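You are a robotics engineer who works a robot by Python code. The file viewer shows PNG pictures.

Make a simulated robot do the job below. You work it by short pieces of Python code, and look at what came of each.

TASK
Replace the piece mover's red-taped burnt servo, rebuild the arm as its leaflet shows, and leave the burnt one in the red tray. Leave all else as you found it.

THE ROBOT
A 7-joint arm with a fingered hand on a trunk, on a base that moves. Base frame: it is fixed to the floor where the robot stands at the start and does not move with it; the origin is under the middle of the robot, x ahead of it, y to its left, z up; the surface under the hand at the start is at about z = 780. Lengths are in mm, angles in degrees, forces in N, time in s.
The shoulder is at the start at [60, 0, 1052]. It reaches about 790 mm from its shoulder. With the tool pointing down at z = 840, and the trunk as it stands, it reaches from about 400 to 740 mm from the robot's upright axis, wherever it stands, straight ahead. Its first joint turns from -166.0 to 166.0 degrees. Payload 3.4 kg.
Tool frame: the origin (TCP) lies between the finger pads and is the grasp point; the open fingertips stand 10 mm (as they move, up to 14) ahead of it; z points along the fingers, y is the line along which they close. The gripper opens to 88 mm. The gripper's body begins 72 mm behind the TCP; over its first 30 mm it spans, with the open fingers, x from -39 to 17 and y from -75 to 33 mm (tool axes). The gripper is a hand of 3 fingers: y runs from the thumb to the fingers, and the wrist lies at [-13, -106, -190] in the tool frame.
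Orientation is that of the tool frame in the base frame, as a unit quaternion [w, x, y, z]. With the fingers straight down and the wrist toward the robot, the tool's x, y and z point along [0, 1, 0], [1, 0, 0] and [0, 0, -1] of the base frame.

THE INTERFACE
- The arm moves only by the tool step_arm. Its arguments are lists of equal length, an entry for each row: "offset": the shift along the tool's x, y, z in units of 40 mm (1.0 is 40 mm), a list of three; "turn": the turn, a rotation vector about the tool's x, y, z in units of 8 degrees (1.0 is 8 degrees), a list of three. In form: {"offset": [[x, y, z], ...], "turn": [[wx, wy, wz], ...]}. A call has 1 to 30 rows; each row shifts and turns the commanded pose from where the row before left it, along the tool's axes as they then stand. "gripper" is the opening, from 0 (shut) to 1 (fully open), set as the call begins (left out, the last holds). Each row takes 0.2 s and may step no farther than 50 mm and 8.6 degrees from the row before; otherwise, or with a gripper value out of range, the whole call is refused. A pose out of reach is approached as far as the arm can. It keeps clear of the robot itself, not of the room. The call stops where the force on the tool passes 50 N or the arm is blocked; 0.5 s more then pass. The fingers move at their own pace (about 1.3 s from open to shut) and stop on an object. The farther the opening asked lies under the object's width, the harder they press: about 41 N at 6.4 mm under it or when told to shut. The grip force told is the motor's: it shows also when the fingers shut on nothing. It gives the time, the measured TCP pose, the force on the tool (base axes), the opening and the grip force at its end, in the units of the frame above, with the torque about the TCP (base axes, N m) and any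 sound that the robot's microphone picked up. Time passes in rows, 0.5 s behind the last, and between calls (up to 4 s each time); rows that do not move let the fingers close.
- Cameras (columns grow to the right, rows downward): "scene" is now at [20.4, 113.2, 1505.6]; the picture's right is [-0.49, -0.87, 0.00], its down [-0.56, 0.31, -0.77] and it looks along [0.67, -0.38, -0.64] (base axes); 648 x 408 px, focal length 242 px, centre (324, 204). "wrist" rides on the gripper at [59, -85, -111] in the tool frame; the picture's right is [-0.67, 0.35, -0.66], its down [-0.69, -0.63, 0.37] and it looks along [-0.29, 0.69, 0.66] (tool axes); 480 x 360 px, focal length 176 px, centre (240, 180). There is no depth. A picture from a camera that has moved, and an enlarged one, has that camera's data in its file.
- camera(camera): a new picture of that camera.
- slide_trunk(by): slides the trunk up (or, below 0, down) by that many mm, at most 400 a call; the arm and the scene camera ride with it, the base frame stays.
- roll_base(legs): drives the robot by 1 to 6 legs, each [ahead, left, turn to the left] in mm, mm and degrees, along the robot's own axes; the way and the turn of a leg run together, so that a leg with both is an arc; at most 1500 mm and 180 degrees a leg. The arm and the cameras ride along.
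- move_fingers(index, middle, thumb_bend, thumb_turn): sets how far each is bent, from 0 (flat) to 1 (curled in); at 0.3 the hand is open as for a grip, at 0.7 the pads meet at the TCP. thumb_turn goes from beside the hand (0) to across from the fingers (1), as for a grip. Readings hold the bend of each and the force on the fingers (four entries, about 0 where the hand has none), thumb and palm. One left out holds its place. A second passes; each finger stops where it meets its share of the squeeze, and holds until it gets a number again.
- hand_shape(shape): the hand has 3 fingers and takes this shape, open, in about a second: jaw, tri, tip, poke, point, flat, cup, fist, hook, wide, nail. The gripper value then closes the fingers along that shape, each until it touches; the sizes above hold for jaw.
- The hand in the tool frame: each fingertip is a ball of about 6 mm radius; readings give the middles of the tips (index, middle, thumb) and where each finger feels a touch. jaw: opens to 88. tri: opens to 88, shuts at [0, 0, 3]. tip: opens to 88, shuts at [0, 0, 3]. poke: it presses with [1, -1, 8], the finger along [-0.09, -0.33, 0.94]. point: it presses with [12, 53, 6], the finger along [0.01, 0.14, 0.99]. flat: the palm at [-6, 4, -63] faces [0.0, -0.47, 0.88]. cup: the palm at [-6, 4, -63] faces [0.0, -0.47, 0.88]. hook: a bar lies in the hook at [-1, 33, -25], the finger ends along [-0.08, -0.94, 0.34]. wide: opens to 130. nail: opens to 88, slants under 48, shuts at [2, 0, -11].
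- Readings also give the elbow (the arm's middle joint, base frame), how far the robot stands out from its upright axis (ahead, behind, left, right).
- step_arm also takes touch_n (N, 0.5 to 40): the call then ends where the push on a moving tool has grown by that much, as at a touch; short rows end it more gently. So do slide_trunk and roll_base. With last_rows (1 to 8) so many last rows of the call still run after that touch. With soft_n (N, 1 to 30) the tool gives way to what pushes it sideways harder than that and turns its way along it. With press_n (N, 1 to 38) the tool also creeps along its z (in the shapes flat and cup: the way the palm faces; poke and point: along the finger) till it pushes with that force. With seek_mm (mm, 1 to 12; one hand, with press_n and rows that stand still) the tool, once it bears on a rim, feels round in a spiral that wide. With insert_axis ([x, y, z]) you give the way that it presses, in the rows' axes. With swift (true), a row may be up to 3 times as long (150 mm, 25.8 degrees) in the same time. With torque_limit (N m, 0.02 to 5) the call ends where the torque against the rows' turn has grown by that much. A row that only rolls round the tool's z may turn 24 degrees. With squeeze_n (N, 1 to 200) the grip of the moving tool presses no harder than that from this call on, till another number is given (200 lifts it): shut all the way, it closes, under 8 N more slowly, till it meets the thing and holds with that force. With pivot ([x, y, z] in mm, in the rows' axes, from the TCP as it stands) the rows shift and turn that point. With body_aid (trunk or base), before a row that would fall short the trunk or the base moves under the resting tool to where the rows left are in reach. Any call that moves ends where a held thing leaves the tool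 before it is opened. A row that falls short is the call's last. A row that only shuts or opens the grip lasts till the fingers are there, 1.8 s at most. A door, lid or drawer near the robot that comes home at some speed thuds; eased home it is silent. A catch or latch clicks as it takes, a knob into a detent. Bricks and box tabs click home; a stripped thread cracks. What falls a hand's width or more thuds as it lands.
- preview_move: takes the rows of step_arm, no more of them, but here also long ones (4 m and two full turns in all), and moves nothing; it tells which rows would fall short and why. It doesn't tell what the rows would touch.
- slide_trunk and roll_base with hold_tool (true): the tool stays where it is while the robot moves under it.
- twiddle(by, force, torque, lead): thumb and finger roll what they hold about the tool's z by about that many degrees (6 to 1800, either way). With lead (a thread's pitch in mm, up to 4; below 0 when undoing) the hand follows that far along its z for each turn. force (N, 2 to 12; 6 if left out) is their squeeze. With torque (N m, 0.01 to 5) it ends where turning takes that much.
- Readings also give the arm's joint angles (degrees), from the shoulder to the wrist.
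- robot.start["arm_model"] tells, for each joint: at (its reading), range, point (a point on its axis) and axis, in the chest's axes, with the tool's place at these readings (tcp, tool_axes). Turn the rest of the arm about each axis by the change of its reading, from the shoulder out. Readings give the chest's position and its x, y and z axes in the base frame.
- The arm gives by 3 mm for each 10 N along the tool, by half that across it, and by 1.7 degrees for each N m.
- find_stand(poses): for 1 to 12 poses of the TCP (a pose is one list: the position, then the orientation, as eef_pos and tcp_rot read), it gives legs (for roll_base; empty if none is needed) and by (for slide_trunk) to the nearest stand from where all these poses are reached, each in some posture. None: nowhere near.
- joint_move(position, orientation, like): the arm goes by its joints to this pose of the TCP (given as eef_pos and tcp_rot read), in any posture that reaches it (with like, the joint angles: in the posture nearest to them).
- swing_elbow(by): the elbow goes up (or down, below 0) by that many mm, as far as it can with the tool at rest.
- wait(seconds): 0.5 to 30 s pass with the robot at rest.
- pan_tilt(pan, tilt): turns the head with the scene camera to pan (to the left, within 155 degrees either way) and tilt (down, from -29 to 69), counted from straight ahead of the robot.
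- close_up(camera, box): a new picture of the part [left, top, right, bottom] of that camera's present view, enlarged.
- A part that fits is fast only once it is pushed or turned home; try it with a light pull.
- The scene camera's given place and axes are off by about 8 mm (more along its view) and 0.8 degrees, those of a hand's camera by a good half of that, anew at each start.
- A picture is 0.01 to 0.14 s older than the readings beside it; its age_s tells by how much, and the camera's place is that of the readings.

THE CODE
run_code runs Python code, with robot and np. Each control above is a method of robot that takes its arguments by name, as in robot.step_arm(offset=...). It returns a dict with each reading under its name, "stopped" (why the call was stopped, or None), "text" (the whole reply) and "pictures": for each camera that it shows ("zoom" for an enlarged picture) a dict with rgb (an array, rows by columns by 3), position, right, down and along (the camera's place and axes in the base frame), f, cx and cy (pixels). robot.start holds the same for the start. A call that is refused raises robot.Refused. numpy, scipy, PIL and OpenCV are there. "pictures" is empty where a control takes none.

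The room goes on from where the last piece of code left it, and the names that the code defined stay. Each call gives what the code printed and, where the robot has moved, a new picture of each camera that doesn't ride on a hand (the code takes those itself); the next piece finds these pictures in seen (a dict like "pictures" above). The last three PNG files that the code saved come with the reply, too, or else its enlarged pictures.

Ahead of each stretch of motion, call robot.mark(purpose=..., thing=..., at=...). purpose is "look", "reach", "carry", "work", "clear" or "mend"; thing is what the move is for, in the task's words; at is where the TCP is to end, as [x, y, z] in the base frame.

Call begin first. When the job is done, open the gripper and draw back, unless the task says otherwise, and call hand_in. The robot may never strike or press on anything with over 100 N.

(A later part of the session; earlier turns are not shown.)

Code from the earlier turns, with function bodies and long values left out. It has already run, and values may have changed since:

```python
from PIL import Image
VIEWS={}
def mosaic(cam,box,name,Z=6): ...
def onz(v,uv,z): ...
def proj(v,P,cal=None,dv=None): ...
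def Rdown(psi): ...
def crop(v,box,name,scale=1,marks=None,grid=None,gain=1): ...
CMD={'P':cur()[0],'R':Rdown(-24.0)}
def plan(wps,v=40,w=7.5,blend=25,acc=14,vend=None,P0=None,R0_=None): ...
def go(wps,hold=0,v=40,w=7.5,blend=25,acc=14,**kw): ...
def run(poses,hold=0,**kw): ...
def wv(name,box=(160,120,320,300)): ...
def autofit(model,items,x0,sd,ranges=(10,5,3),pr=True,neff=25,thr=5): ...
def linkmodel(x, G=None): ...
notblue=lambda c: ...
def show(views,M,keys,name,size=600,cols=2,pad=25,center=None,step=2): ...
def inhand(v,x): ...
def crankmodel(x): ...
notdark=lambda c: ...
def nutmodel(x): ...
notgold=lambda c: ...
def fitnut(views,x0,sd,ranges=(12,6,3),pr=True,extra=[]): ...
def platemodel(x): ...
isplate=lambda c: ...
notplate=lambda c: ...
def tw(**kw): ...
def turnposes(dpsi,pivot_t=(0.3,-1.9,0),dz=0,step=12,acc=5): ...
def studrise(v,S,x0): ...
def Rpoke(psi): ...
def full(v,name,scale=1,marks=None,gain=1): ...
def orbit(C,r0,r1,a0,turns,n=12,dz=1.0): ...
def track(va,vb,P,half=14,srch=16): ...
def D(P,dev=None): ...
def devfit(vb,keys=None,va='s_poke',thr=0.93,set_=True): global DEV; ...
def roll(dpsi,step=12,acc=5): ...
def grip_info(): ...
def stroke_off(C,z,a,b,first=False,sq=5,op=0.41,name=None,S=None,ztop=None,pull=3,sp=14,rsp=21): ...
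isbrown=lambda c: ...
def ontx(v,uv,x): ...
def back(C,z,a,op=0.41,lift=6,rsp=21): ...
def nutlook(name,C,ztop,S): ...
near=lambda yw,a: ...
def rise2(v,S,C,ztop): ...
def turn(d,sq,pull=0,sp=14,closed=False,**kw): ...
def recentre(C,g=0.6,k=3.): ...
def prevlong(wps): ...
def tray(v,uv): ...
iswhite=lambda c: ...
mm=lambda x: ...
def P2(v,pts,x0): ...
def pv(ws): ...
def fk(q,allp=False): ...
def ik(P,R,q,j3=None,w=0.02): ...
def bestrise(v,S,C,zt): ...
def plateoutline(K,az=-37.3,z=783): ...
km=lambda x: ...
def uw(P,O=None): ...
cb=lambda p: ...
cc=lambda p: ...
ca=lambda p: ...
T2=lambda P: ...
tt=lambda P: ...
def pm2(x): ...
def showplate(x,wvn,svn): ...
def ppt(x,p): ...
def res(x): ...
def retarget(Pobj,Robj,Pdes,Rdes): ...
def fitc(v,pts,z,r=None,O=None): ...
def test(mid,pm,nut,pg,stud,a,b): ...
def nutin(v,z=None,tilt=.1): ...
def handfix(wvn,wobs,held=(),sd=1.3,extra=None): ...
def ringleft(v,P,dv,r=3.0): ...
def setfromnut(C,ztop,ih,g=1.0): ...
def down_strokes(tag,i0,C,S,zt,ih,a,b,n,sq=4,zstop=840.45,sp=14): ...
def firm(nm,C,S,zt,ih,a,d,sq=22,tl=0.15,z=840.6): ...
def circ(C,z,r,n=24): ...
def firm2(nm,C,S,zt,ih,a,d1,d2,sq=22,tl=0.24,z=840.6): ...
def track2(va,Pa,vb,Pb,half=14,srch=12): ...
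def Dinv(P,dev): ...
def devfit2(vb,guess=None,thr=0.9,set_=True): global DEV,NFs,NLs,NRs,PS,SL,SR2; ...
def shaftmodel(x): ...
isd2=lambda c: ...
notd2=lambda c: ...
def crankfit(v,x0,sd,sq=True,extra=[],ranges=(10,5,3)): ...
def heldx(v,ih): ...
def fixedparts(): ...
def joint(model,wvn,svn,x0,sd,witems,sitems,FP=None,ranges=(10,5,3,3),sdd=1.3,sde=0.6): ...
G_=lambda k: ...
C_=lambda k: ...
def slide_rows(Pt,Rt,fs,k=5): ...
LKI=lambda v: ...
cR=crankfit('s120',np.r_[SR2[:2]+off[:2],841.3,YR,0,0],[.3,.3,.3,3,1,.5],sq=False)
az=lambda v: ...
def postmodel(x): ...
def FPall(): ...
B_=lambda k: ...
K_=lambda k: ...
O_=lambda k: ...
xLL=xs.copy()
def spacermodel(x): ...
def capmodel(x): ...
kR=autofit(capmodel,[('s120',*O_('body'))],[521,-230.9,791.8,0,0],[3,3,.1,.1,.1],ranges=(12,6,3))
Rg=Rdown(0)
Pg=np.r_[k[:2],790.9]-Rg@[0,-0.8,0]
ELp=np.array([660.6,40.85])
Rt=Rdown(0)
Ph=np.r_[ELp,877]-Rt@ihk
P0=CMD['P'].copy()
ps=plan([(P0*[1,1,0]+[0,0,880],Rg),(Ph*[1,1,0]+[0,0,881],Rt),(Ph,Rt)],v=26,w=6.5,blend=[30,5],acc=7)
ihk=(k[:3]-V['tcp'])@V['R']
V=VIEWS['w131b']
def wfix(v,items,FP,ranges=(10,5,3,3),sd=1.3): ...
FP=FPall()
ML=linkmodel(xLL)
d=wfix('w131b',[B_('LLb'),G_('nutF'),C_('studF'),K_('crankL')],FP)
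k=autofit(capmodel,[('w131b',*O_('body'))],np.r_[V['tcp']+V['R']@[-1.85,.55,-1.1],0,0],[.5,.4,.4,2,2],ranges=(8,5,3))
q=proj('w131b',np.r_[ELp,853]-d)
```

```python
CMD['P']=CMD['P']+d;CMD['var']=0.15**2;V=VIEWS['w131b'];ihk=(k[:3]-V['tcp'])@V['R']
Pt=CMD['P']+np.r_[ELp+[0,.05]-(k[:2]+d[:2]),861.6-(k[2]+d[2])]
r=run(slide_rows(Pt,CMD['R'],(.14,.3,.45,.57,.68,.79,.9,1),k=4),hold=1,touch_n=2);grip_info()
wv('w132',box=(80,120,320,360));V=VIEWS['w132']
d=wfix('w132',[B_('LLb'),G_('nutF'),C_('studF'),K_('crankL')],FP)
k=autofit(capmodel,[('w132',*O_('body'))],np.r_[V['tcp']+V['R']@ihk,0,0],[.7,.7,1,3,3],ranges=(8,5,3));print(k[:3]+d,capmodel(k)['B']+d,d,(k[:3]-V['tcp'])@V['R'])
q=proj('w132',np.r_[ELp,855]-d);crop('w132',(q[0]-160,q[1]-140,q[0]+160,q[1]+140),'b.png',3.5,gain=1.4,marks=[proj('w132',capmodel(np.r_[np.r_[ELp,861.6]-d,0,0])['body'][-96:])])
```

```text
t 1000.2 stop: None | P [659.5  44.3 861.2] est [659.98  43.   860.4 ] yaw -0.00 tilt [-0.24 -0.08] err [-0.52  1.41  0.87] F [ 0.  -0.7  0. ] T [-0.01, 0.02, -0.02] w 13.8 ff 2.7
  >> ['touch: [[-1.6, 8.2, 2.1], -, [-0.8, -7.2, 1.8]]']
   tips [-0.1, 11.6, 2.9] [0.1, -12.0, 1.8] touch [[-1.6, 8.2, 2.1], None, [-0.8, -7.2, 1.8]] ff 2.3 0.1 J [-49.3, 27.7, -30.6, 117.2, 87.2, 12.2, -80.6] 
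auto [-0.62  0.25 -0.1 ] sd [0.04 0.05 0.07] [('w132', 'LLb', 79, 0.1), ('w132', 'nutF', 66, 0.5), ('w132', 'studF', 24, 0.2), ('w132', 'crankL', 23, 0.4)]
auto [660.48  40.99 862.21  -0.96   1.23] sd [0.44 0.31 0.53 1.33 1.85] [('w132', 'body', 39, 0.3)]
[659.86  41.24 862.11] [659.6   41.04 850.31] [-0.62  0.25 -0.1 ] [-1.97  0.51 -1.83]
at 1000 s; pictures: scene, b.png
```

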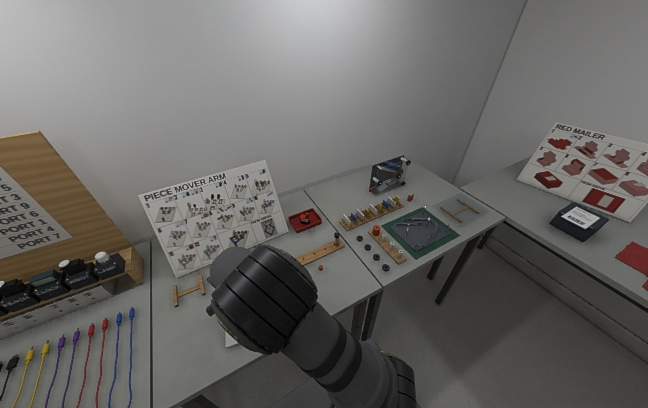

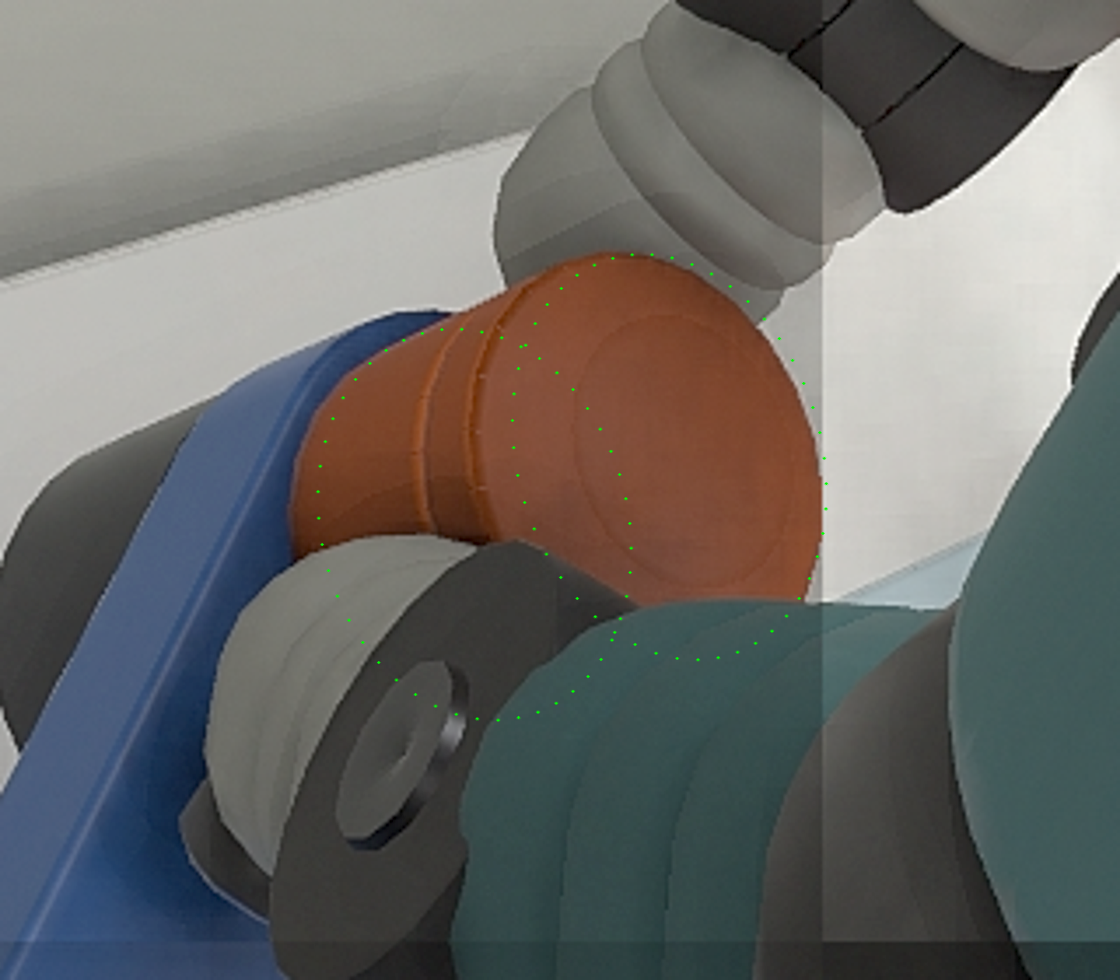

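```python
robot.mark(purpose='work',thing='left cap',at=(CMD['P']-[0,0,1.5]).tolist())
P0,R0=CMD['P'].copy(),CMD['R']
r=run([(P0-[0,0,z],R0) for z in (.5,1.0,1.5)],hold=1,touch_n=4);grip_info();print([l for l in r['text'].split('\n') if 'sound' in l or 'click' in l])
wv('w133',box=(80,120,320,360));V=VIEWS['w133']
d=wfix('w133',[B_('LLb'),G_('nutF'),C_('studF'),K_('crankL')],FP)
k=autofit(capmodel,[('w133',*O_('body'))],np.r_[V['tcp']+V['R']@ihk,0,0],[.7,.7,1,3,3],ranges=(8,5,3));print(k[:3]+d,capmodel(k)['B']+d,d,(k[:3]-V['tcp'])@V['R'])
q=proj('w133',np.r_[ELp,855]-d);crop('w133',(q[0]-160,q[1]-140,q[0]+160,q[1]+140),'b.png',3.5,gain=1.4,marks=[proj('w133',capmodel(np.r_[np.r_[ELp,861.6]-d,0,0])['body'][-96:])])
```

```text
t 1001.1 stop: None | P [659.1  42.1 859.2] est [659.91  42.9  858.9 ] yaw -0.00 tilt [-0.16 -0.16] err [-0.87 -0.86  0.33] F [-0.4  0.5  0.6] T [-0.01, 0.0, 0.0] w 13.9 ff 3.1
  >> ['touch: [[-1.3, 7.7, 2.6], -, [-1.3, -7.8, 3.3]]']
   tips [-0.1, 11.6, 2.9] [0.1, -12.0, 1.8] touch [[-1.3, 7.7, 2.6], None, [-1.3, -7.8, 3.3]] ff 2.5 0.0 J [-49.0, 27.9, -30.3, 117.2, 88.1, 12.2, -81.6] 
[]
auto [-0.73 -0.45  0.07] sd [0.04 0.05 0.07] [('w133', 'LLb', 78, 0.1), ('w133', 'nutF', 65, 0.6), ('w133', 'studF', 24, 0.3), ('w133', 'crankL', 20, 0.5)]
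auto [660.47  41.06 860.99   0.06   0.33] sd [0.41 0.28 0.53 1.42 1.94] [('w133', 'body', 44, 0.3)]
[659.75  40.61 861.06] [659.68  40.62 849.26] [-0.73 -0.45  0.07] [-1.85  0.56 -2.05]
at 1001 s; pictures: scene, b.png
```

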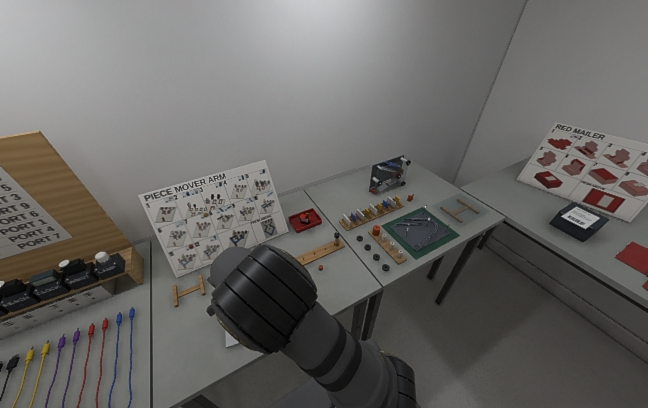

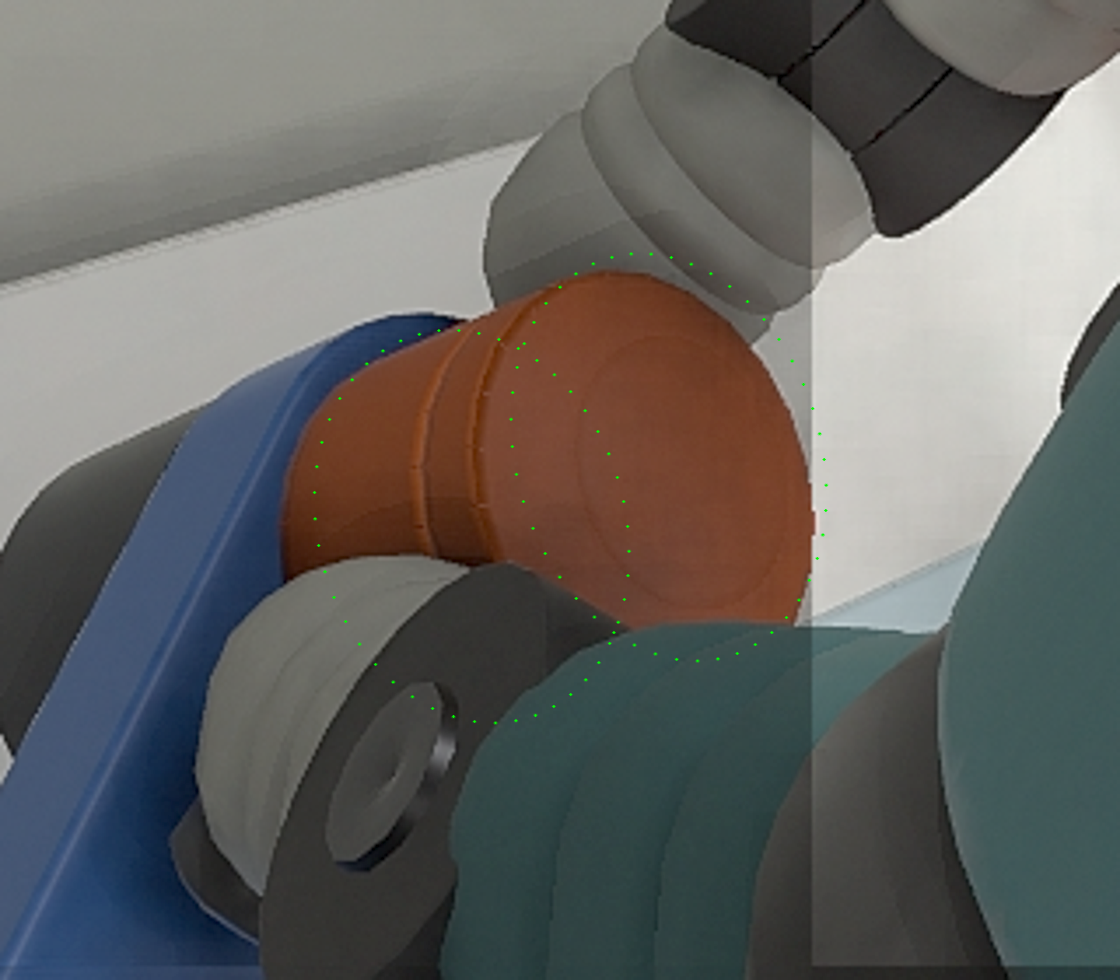

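```python
CMD['P']=CMD['P']+d;CMD['var']=0.15**2
C=np.array([660.1,40.7]);R0=CMD['R'];P0=CMD['P'].copy()
r=run([],hold=1,gripper=0.28)
Pu=np.r_[C,874.5]
r=run([(P0+[0,0,4],R0),(P0*.4+Pu*.6+[0,0,1],R0),(Pu,R0)])
r=run([],hold=1,gripper=0,squeeze_n=12);grip_info()
r=run([(np.r_[C,z],R0) for z in np.arange(872.5,864,-.7)],touch_n=11);grip_info();print([l for l in r['text'].split('\n') if 'sound' in l or 'click' in l])
wv('w134',box=(80,120,320,360))
q=proj('w134',np.r_[ELp,860]);crop('w134',(q[0]-160,q[1]-140,q[0]+160,q[1]+140),'b.png',3.5,gain=1.4)
```

```text
t 1002.4 stop: None | P [659.   42.1 858.9] est [659.17  42.43 859.  ] yaw -0.00 tilt [-0.16 -0.16] err [-0.18 -0.35 -0.11] F [0.22 0.17 0.99] T [0.0, 0.01, 0.0] w 25.4 ff 0.1
  >> ['touch: [-, -, [2.1, -21.2, 9.0]]']
t 1003.6 stop: None | P [660.   40.6 874. ] est [660.09  40.69 874.46] yaw -0.08 tilt [-0.24 -0.08] err [-0.1 -0.1 -0.5] F [-0.5 -1.  -0.4] T [0.01, -0.05, 0.01] w 24.4 ff 0.1
t 1005.3 stop: None | P [660.   40.7 873.9] est [660.09  40.69 874.42] yaw -0.00 tilt [-0.16 -0.16] err [-0.09  0.01 -0.56] F [ 0.06 -0.2   0.03] T [0.03, -0.02, 0.02] w 0.0 ff 11.9
   tips [3.8, 2.5, 3.1] [-0.9, -4.5, 2.6] touch None ff 0.1 0.1 J [-51.9, 26.4, -34.0, 116.8, 78.2, 13.6, -71.7] 
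t 1007.8 stop: stopped in row 9: the force on the tool changed by as much as was asked; the commanded pose now lies on the row's line, as far along as the tool got | P [661.1  41.  872.1] est [660.1  40.7 872.1] yaw 0.00 tilt [0. 0.] err [1.  0.3 8. ] F [-0.3  0.5  2.9] T [0.0, 0.01, 0.01] w 0.0 ff 5.0
  >> ['heard: snap']
   tips [3.6, 1.2, 2.9] [-2.5, -3.0, 3.1] touch None ff 0.0 0.1 J [-50.8, 26.5, -32.7, 116.7, 79.7, 13.2, -73.4] 
[]
at 1008 s; pictures: scene, b.png
```

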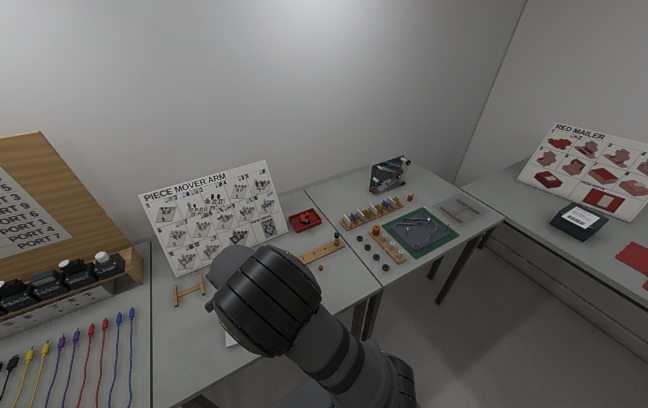

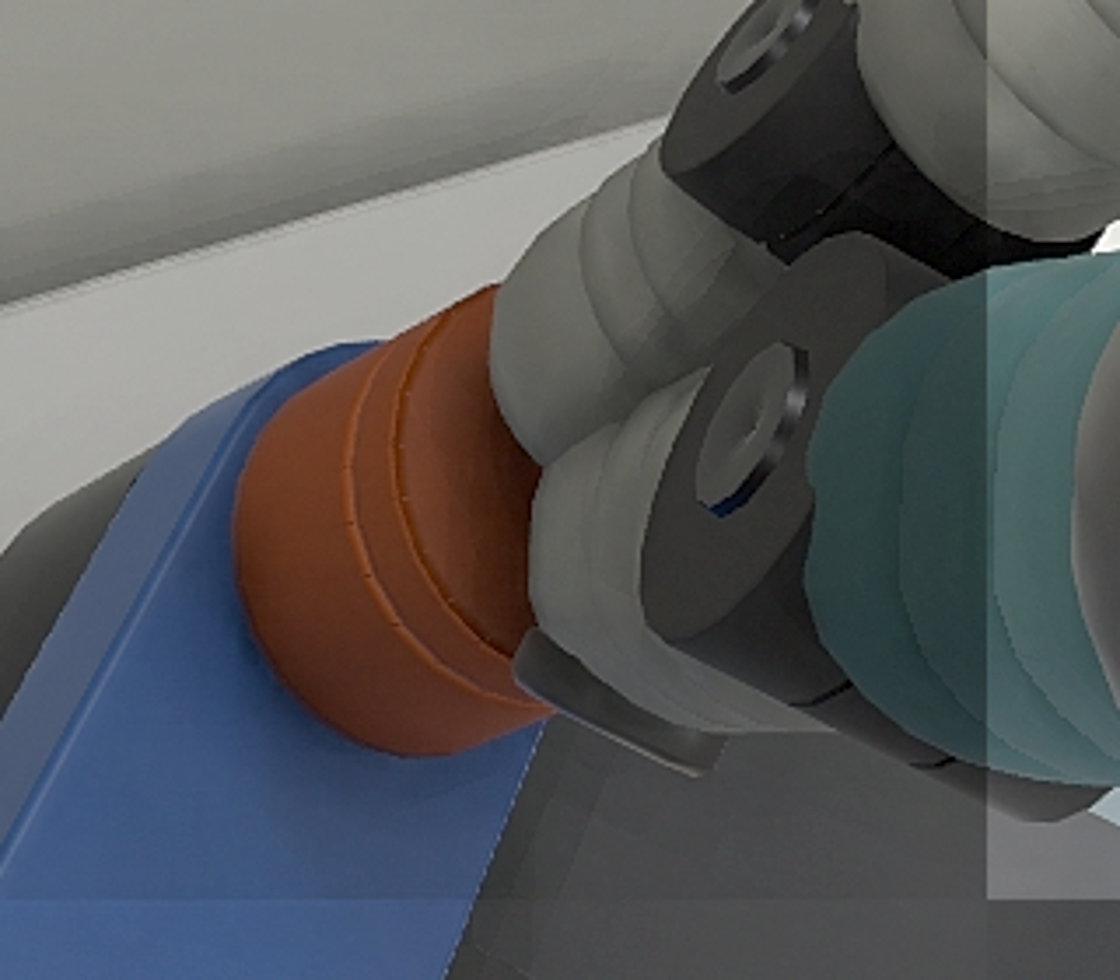

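```python
a_,b_=onz('s129',np.array([841,274.]),787),onz('s129',np.array([1110,155.]),787);u=(b_-a_)[:2]/np.linalg.norm((b_-a_)[:2]);print(a_,b_,'gap',abs(np.cross(u,kR[:2]-a_[:2])))
Rg=Rdown(10);Ph=np.r_[kR[:2],810]-Rg@[0,-0.3,0];P0=CMD['P'].copy()
ps=plan([(P0+[0,0,20],None),(Ph*[1,1,0]+[0,0,892],Rg),(Ph,Rg)],v=38,w=7.5,blend=[10,35],acc=10)
print(len(ps),pv(ps));assert 'every' in pv(ps)
robot.mark(purpose='reach',thing='right cap',at=(Ph-[0,0,19]).tolist())
r=run(ps[:3]);r=run(ps[3:],gripper=0.32,hold=1) if False else run(ps[3:],gripper=0.32,hold=1);grip_info()
wv('w135');k=autofit(capmodel,[('w135',*O_('body'))],kR,[3,3,.1,.1,.1],ranges=(16,10,5,3))
full('w135','a.png',1,marks=[proj('w135',capmodel(k)['body'][-96:])],gain=1.3)
mosaic('scene',[160,220,376,356],'s135');full('s135','b.png')
```

```text
[ 584.92 -195.32  787.  ] [ 504.39 -364.05  787.  ] gap 43.42774000017407
15 every row is in reach
t 1008.9 stop: None | P [649.7  19.3 892.5] est [648.92  18.67 892.21] yaw 0.81 tilt [ 0.24 -0.08] err [1.09 0.88 0.41] F [ 1.  -0.4 -0.1] T [-0.01, -0.02, 0.02] w 0.0 ff 11.8
t 1011.9 stop: None | P [ 521.1 -231.3  810.3] est [ 520.91 -231.21  810.24] yaw 10.07 tilt [0.32 0.03] err [ 0.98 -0.47  0.3 ] F [-0.1  0.5  0.3] T [0.0, 0.06, -0.05] w 26.7 ff 0.0
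   tips [0.0, 20.7, 3.6] [0.2, -21.6, 2.0] touch None ff 0.1 0.0 J [-1.9, 43.1, -36.6, 110.9, 88.6, 53.9, -128.3] 
auto [ 520.28 -231.97  791.81    0.01    0.  ] sd [0.09 0.06 0.1  0.1  0.1 ] [('w135', 'body', 50, 0.2)]
at 1012 s; pictures: scene, a.png, b.png
```

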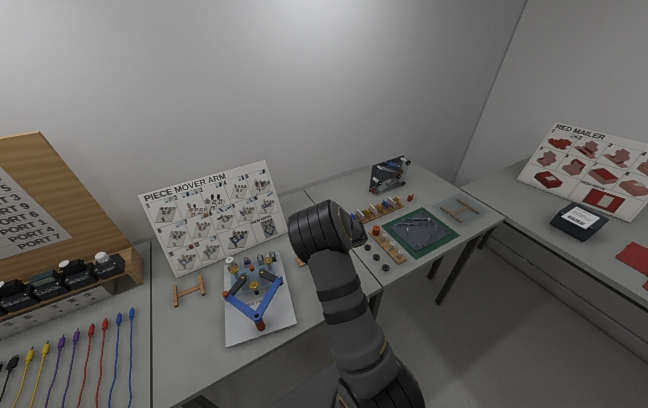

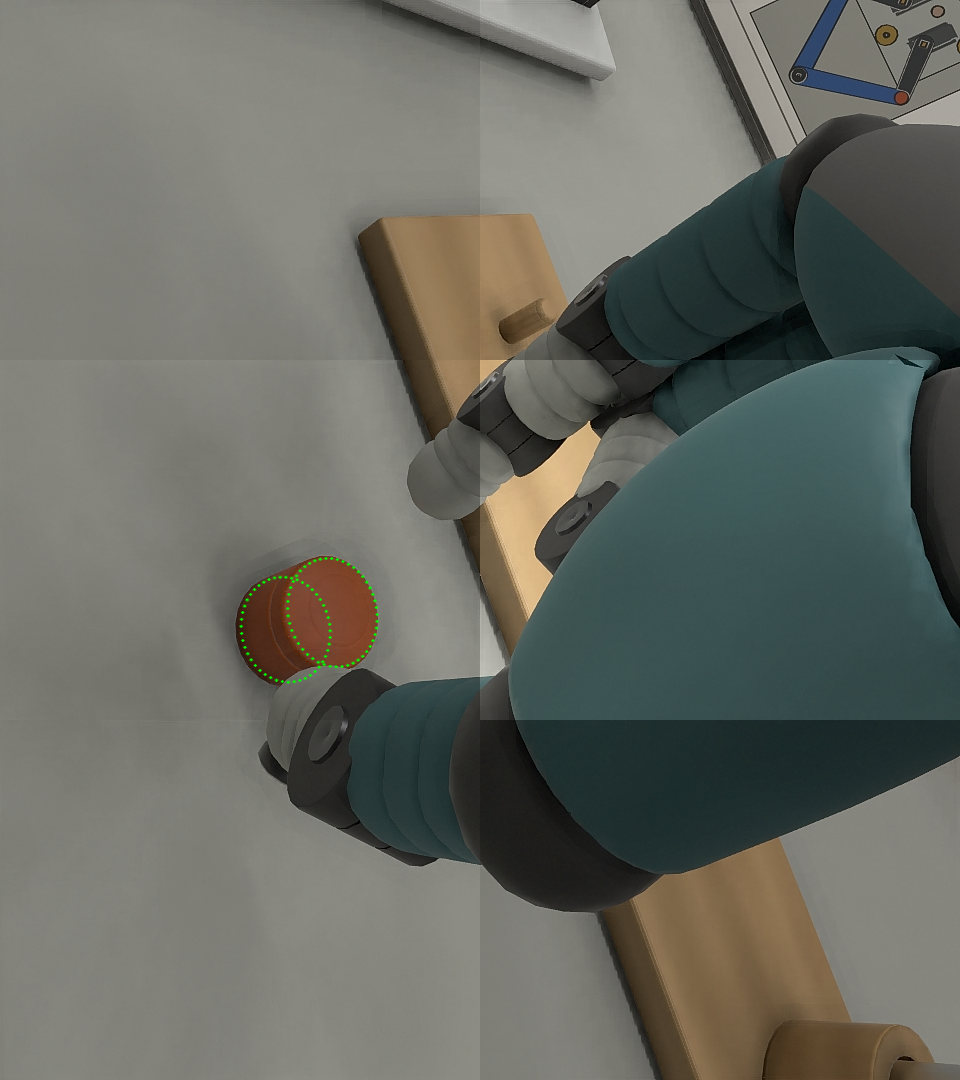

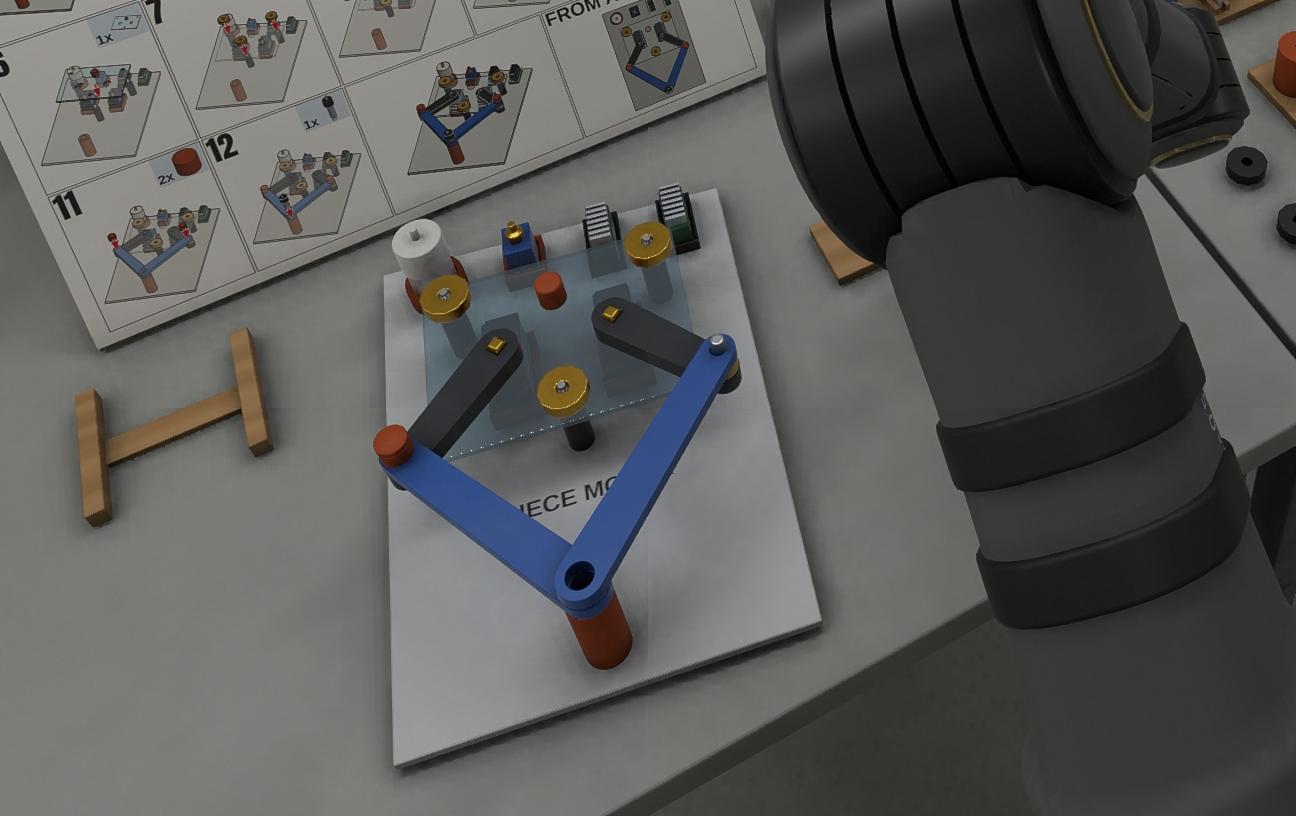

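```python
Pg=np.r_[k[:2],790.9]-Rg@[0.5,-0.3,0]
r=go([(Pg,Rg)],v=9,acc=5,touch_n=3)
r=run([],hold=3,gripper=0,squeeze_n=4.5);grip_info()
wv('w136');k=autofit(capmodel,[('w136',*O_('body'))],k,[2,2,.3,1,1],ranges=(12,8,5,3));V=VIEWS['w136'];ihk=(k[:3]-V['tcp'])@V['R'];print(ihk)
q=proj('w136',k[:3]);crop('w136',(q[0]-160,q[1]-160,q[0]+160,q[1]+160),'a.png',3,marks=[proj('w136',capmodel(k)['body'][-96:])],gain=1.3)
devfit2('s135',set_=False);off=VIEWS['s135']['off']
xRL=autofit(linkmodel,[('s135',*B_('body')),('s135',*C_('hf'))],np.r_[568.7,-89.4,857.5,105,-.2,0],[.8,.8,.2,1,.1,.3]);xRL[:3]-=off;print(linkmodel(xRL)['F'])
xLL2=autofit(linkmodel,[('s135',*B_('body'))],xLL,[.8,.8,.2,1,.1,.3]);xLL2[:3]-=off;print(linkmodel(xLL2)['F'])
cR2=crankfit('s135',cR,[.3,.3,.3,3,1,.5],sq=False);cR2[:3]-=off;print(crankmodel(cR2)['E'])
A=crop('s135',(530,530,650,650),None,5,gain=1.4,marks=[proj('s135',linkmodel(xLL2)['body']+off)]);B=crop('s135',(660,290,780,410),None,5,gain=1.4,marks=[proj('s135',circ(crankmodel(cR2)['E']+off,863.6,2.7))])
Image.fromarray(np.hstack([A,B])).save('b.png')
```

```text
t 1013.3 stop: None | P [ 520.2 -230.7  791.4] est [ 520.52 -231.87  791.06] yaw 10.07 tilt [0.32 0.03] err [-0.46  1.71  0.5 ] F [0.  0.  0.7] T [0.04, 0.0, 0.04] w 26.7 ff 0.2
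t 1015.0 stop: None | P [ 520.2 -230.7  791.4] est [ 520.44 -231.58  791.14] yaw 10.07 tilt [0.32 0.03] err [-0.32  1.17  0.34] F [ 0.05  0.02 -0.03] T [0.01, 0.03, -0.03] w 8.6 ff 4.5
  >> ['touch: [[1.5, 5.4, 3.1], -, [0.5, -10.6, 2.1]]']
   tips [0.7, 8.5, 3.9] [0.2, -15.2, 2.9] touch [[1.5, 5.4, 3.1], None, [0.5, -10.6, 2.1]] ff 4.4 0.0 J [-1.6, 46.4, -36.3, 110.3, 92.0, 54.4, -131.0] 
auto [ 518.28 -232.46  791.82   -0.14    0.26] sd [0.26 0.14 0.28 0.75 0.92] [('w136', 'body', 45, 0.4)]
[-0.68 -2.4  -0.8 ]
dev [-13.17   5.41   1.41] fixed off [0. 0. 0.] 0 {'bFL': 0.11, 'bFR': 0.05, 'motor': 0.26, 'studF': 0.04, 'knob': 1.04, 'blue': 0.1, 'bBR': 0.19}
auto [568.87 -89.65 857.5  104.65  -0.21   0.03] sd [0.15 0.1  0.2  0.08 0.1  0.29] [('s135', 'body', 129, 0.1), ('s135', 'hf', 36, 0.1)]
[537.36  30.9  857.95]
auto [ 660.12   40.49  849.26 -175.66   -0.24   -0.03] sd [0.24 0.12 0.2  0.09 0.1  0.3 ] [('s135', 'body', 129, 0.1)]
[535.88  31.05 849.78]
auto [638.25 -77.61 841.5  189.74   0.05   0.01] sd [0.2  0.16 0.26 0.27 0.45 0.48] [('s135', 'body', 55, 0.1)]
[569.06 -89.49 841.43]
at 1015 s; pictures: scene, a.png, b.png
```

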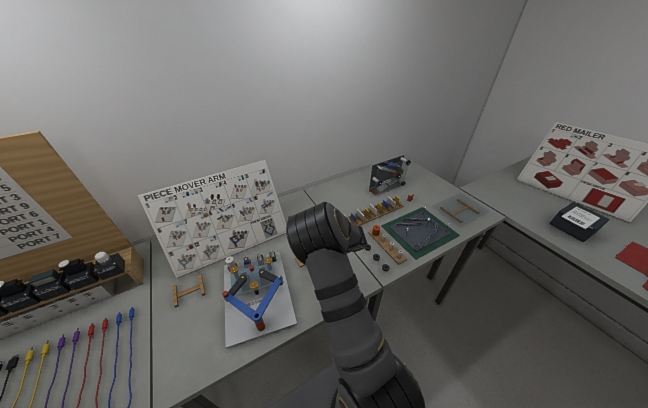

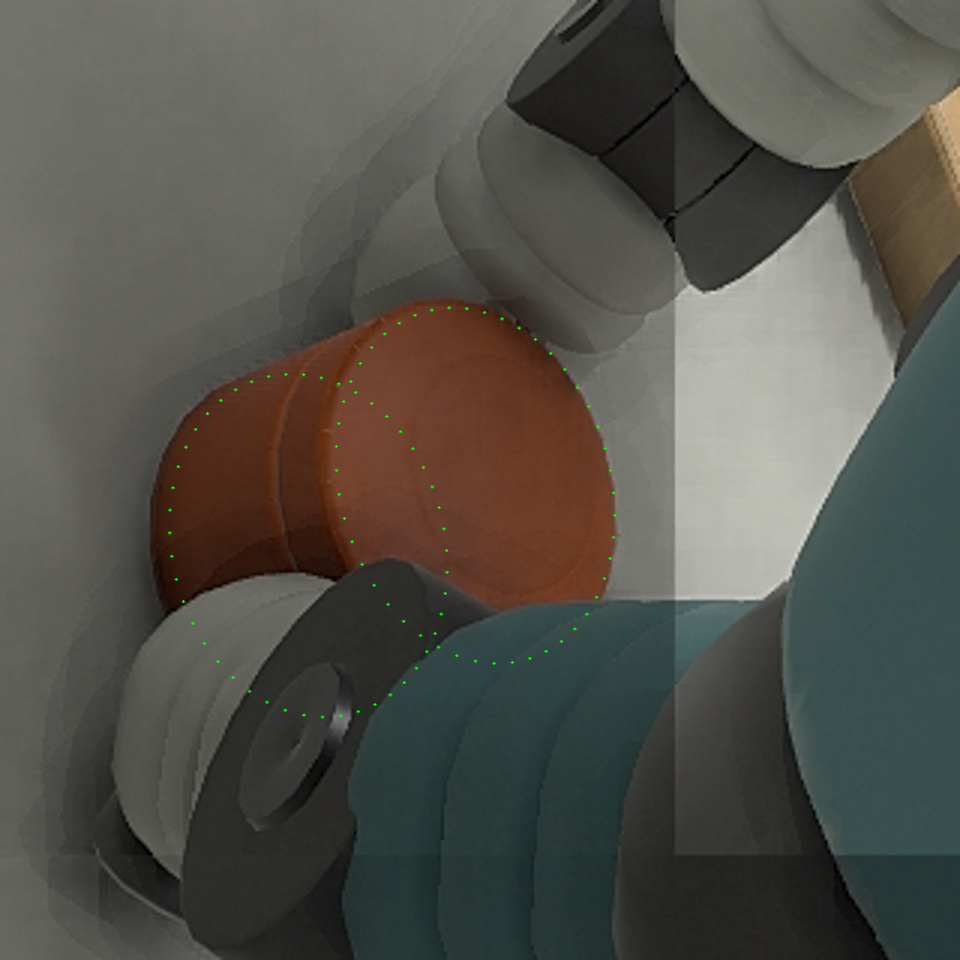

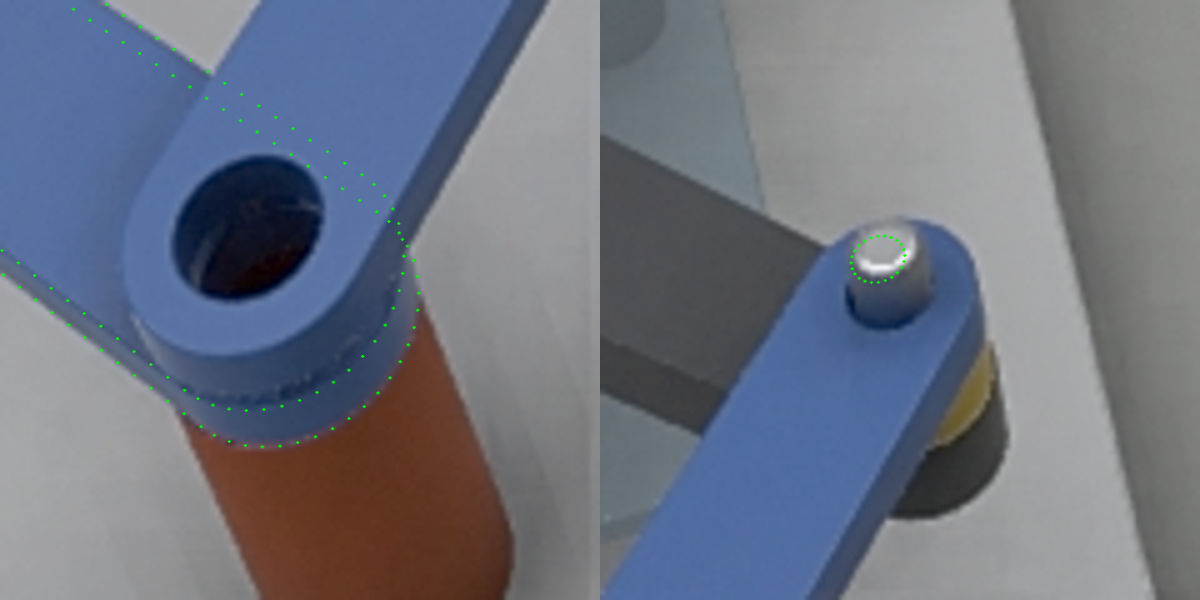

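```python
ERp=np.array([568.85,-90.0])
Rt=Rdown(10);Ph=np.r_[ERp,886]-Rt@ihk;P0=CMD['P'].copy()
ps=plan([(P0*[1,1,0]+[0,0,889],Rg),(Ph*[1,1,0]+[0,0,890],Rt),(Ph,Rt)],v=26,w=6.5,blend=[35,5],acc=7)
print(len(ps),pv(ps));assert 'every' in pv(ps)
robot.mark(purpose='carry',thing='right cap',at=(Ph-[0,0,16]).tolist())
r=run(ps,hold=1);grip_info()
wv('w137',box=(80,60,320,300));V=VIEWS['w137']
FP=FPall();FP['crankR']=crankmodel(cR2)['body'];MR=linkmodel(xRL);FP['RLb']=MR['body'];FP['RLe']=MR['he'];FP['RLh']=MR['hf'];FP['LLb']=linkmodel(xLL2)['body']
d=wfix('w137',[B_('RLb'),G_('nutF'),C_('studF'),K_('crankR'),O_('postb')],FP)
k=autofit(capmodel,[('w137',*O_('body'))],np.r_[V['tcp']+V['R']@ihk,0,0],[.6,.6,.5,2.5,2.5],ranges=(8,5,3));ihk2=(k[:3]-V['tcp'])@V['R'];print(k[:3]+d,capmodel(k)['B']+d,d,ihk2)
mosaic('scene',[160,220,376,356],'s137')
full('w137','a.png',.8,marks=[(proj('w137',np.vstack([FP['RLb'],FP['crankR'],FP['nutF'],FP['studF']])-d),(255,255,0))],gain=1.3)
q=proj('w137',np.r_[ERp,861]-d);crop('w137',(q[0]-80,q[1]-80,q[0]+100,q[1]+80),'b.png',6,marks=[(proj('w137',np.vstack([circ(ERp,857.5,4),circ(ERp,863.6,4),circ(ERp,865,2.7)])-d),(255,255,0)),proj('w137',FP['RLe']-d)],gain=1.6)
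```

```text
14 every row is in reach
t 1018.1 stop: None | P [570.3 -88.5 885.6] est [570.61 -88.66 885.45] yaw 10.30 tilt [-0.16 -0.01] err [-0.8   0.41  0.4 ] F [-0.4 -0.3  0.2] T [-0.02, 0.01, -0.01] w 10.6 ff 4.6
  >> ['touch: [[1.3, 5.8, 2.9], -, [-0.5, -10.0, 2.2]]']
   tips [0.7, 8.5, 3.9] [-0.2, -14.2, 1.7] touch [[1.3, 5.8, 2.9], None, [-0.5, -10.0, 2.2]] ff 4.3 0.0 J [-29.1, 17.6, -38.5, 126.7, 79.1, 33.9, -106.5] 
auto [-0.1  -0.45 -0.34] sd [0.07 0.04 0.1 ] [('w137', 'RLb', 102, 0.1), ('w137', 'nutF', 71, 0.4), ('w137', 'studF', 24, 0.2), ('w137', 'crankR', 40, 0.4)]
auto [568.91 -89.58 886.51  -1.08   0.62] sd [0.36 0.17 0.39 1.02 1.83] [('w137', 'body', 47, 0.4)]
[568.8  -90.03 886.17] [568.68 -90.25 874.37] [-0.1  -0.45 -0.34] [-0.63 -1.86 -1.22]
at 1018 s; pictures: scene, a.png, b.png
```

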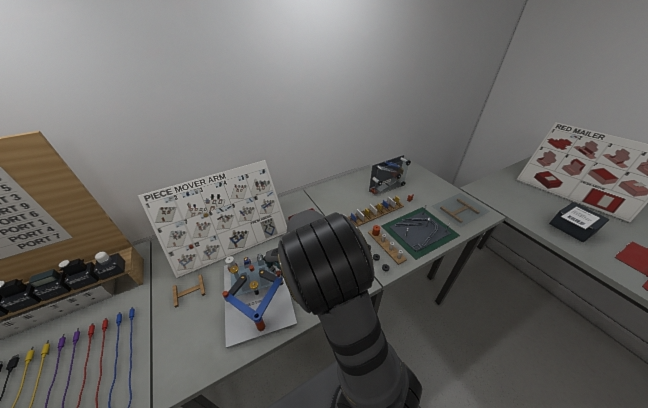

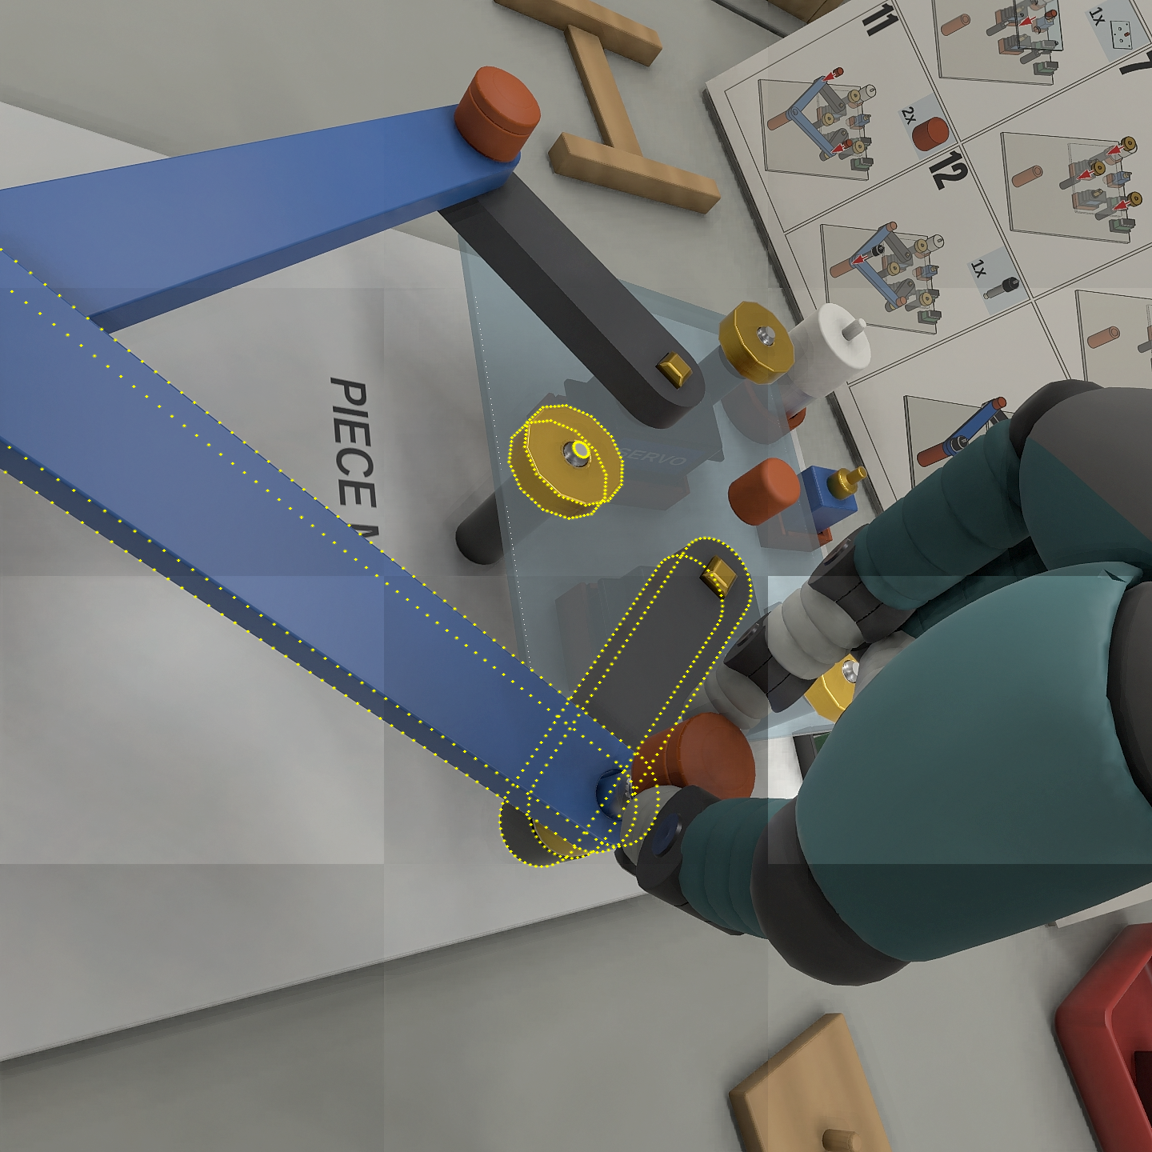

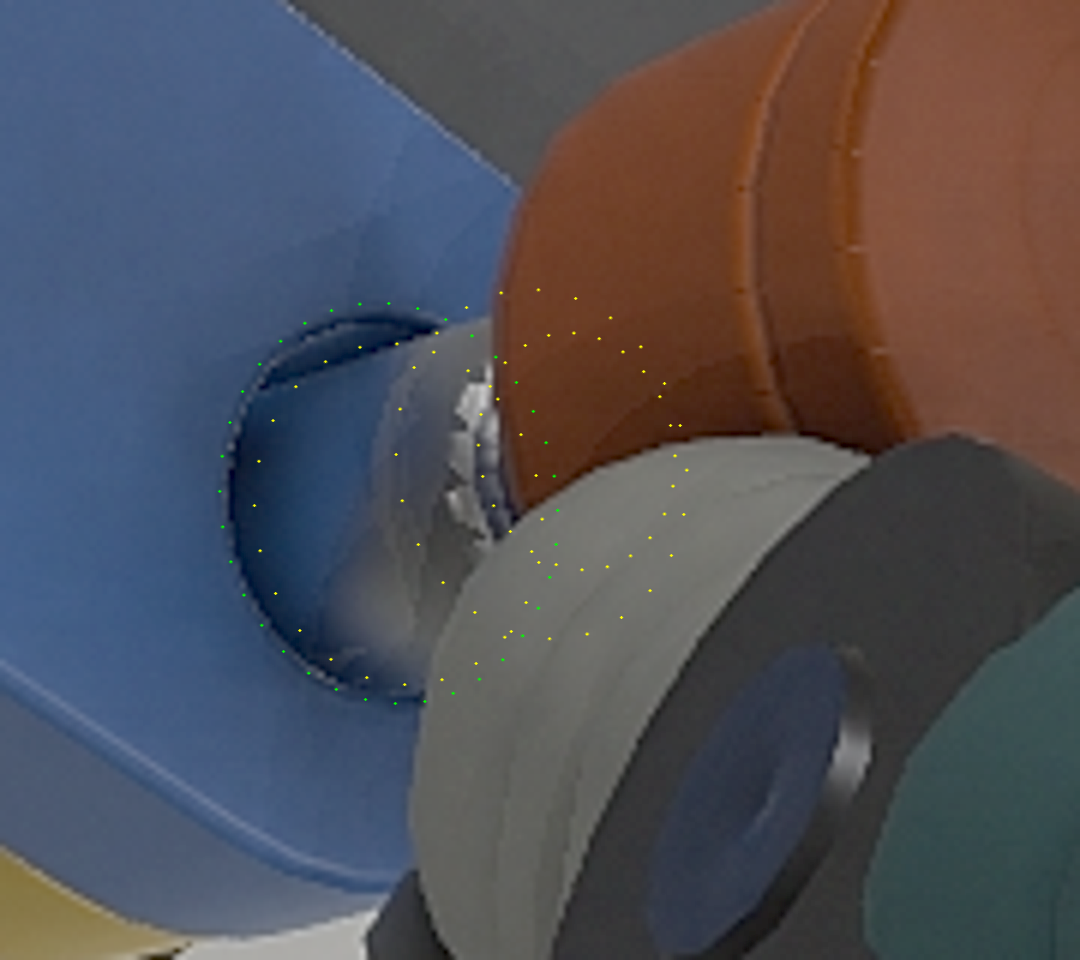

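```python
CMD['P']=CMD['P']+d;CMD['var']=0.15**2
Pt=CMD['P']+np.r_[0.05,0.03,869.4-(k[2]+d[2])]
r=run(slide_rows(Pt,CMD['R'],(.14,.3,.45,.57,.68,.79,.9,1),k=4),hold=1,touch_n=2);grip_info()
wv('w138',box=(80,60,320,300));V=VIEWS['w138']
d=wfix('w138',[B_('RLb'),G_('nutF'),C_('studF'),K_('crankR')],FP)
k=autofit(capmodel,[('w138',*O_('body'))],np.r_[V['tcp']+V['R']@ihk2,0,0],[.7,.7,1,3,3],ranges=(8,5,3));print(k[:3]+d,capmodel(k)['B']+d,d,(k[:3]-V['tcp'])@V['R'])
q=proj('w138',np.r_[ERp,863]-d);crop('w138',(q[0]-160,q[1]-140,q[0]+160,q[1]+140),'b.png',3.5,gain=1.4,marks=[proj('w138',capmodel(np.r_[np.r_[ERp,869.6]-d,0,0])['body'][-96:])])
```

```text
t 1020.2 stop: None | P [570.6 -89.  868.7] est [570.57 -89.05 868.22] yaw 10.30 tilt [-0.09  0.07] err [0.03 0.05 0.52] F [-0.3  0.2  0.5] T [-0.01, 0.01, 0.01] w 10.2 ff 4.3
  >> ['touch: [[1.6, 5.9, 3.6], -, [0.1, -10.4, 2.2]]']
   tips [0.7, 8.5, 3.9] [0.8, -13.8, 1.6] touch [[1.6, 5.9, 3.6], None, [0.1, -10.4, 2.2]] ff 4.3 0.0 J [-27.3, 20.8, -36.6, 126.9, 85.1, 34.2, -112.1] 
auto [-0.12  0.41  0.48] sd [0.14 0.04 0.14] [('w138', 'RLb', 14, 1.7), ('w138', 'nutF', 73, 0.4), ('w138', 'studF', 24, 0.1), ('w138', 'crankR', 34, 1.1)]
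auto [568.71 -89.54 869.74  -2.39   2.05] sd [0.49 0.22 0.57 1.03 2.1 ] [('w138', 'body', 47, 0.4)]
[568.59 -89.12 870.22] [568.17 -89.61 858.44] [-0.12  0.41  0.48] [-0.18 -1.95 -1.59]
at 1020 s; pictures: scene, b.png
```

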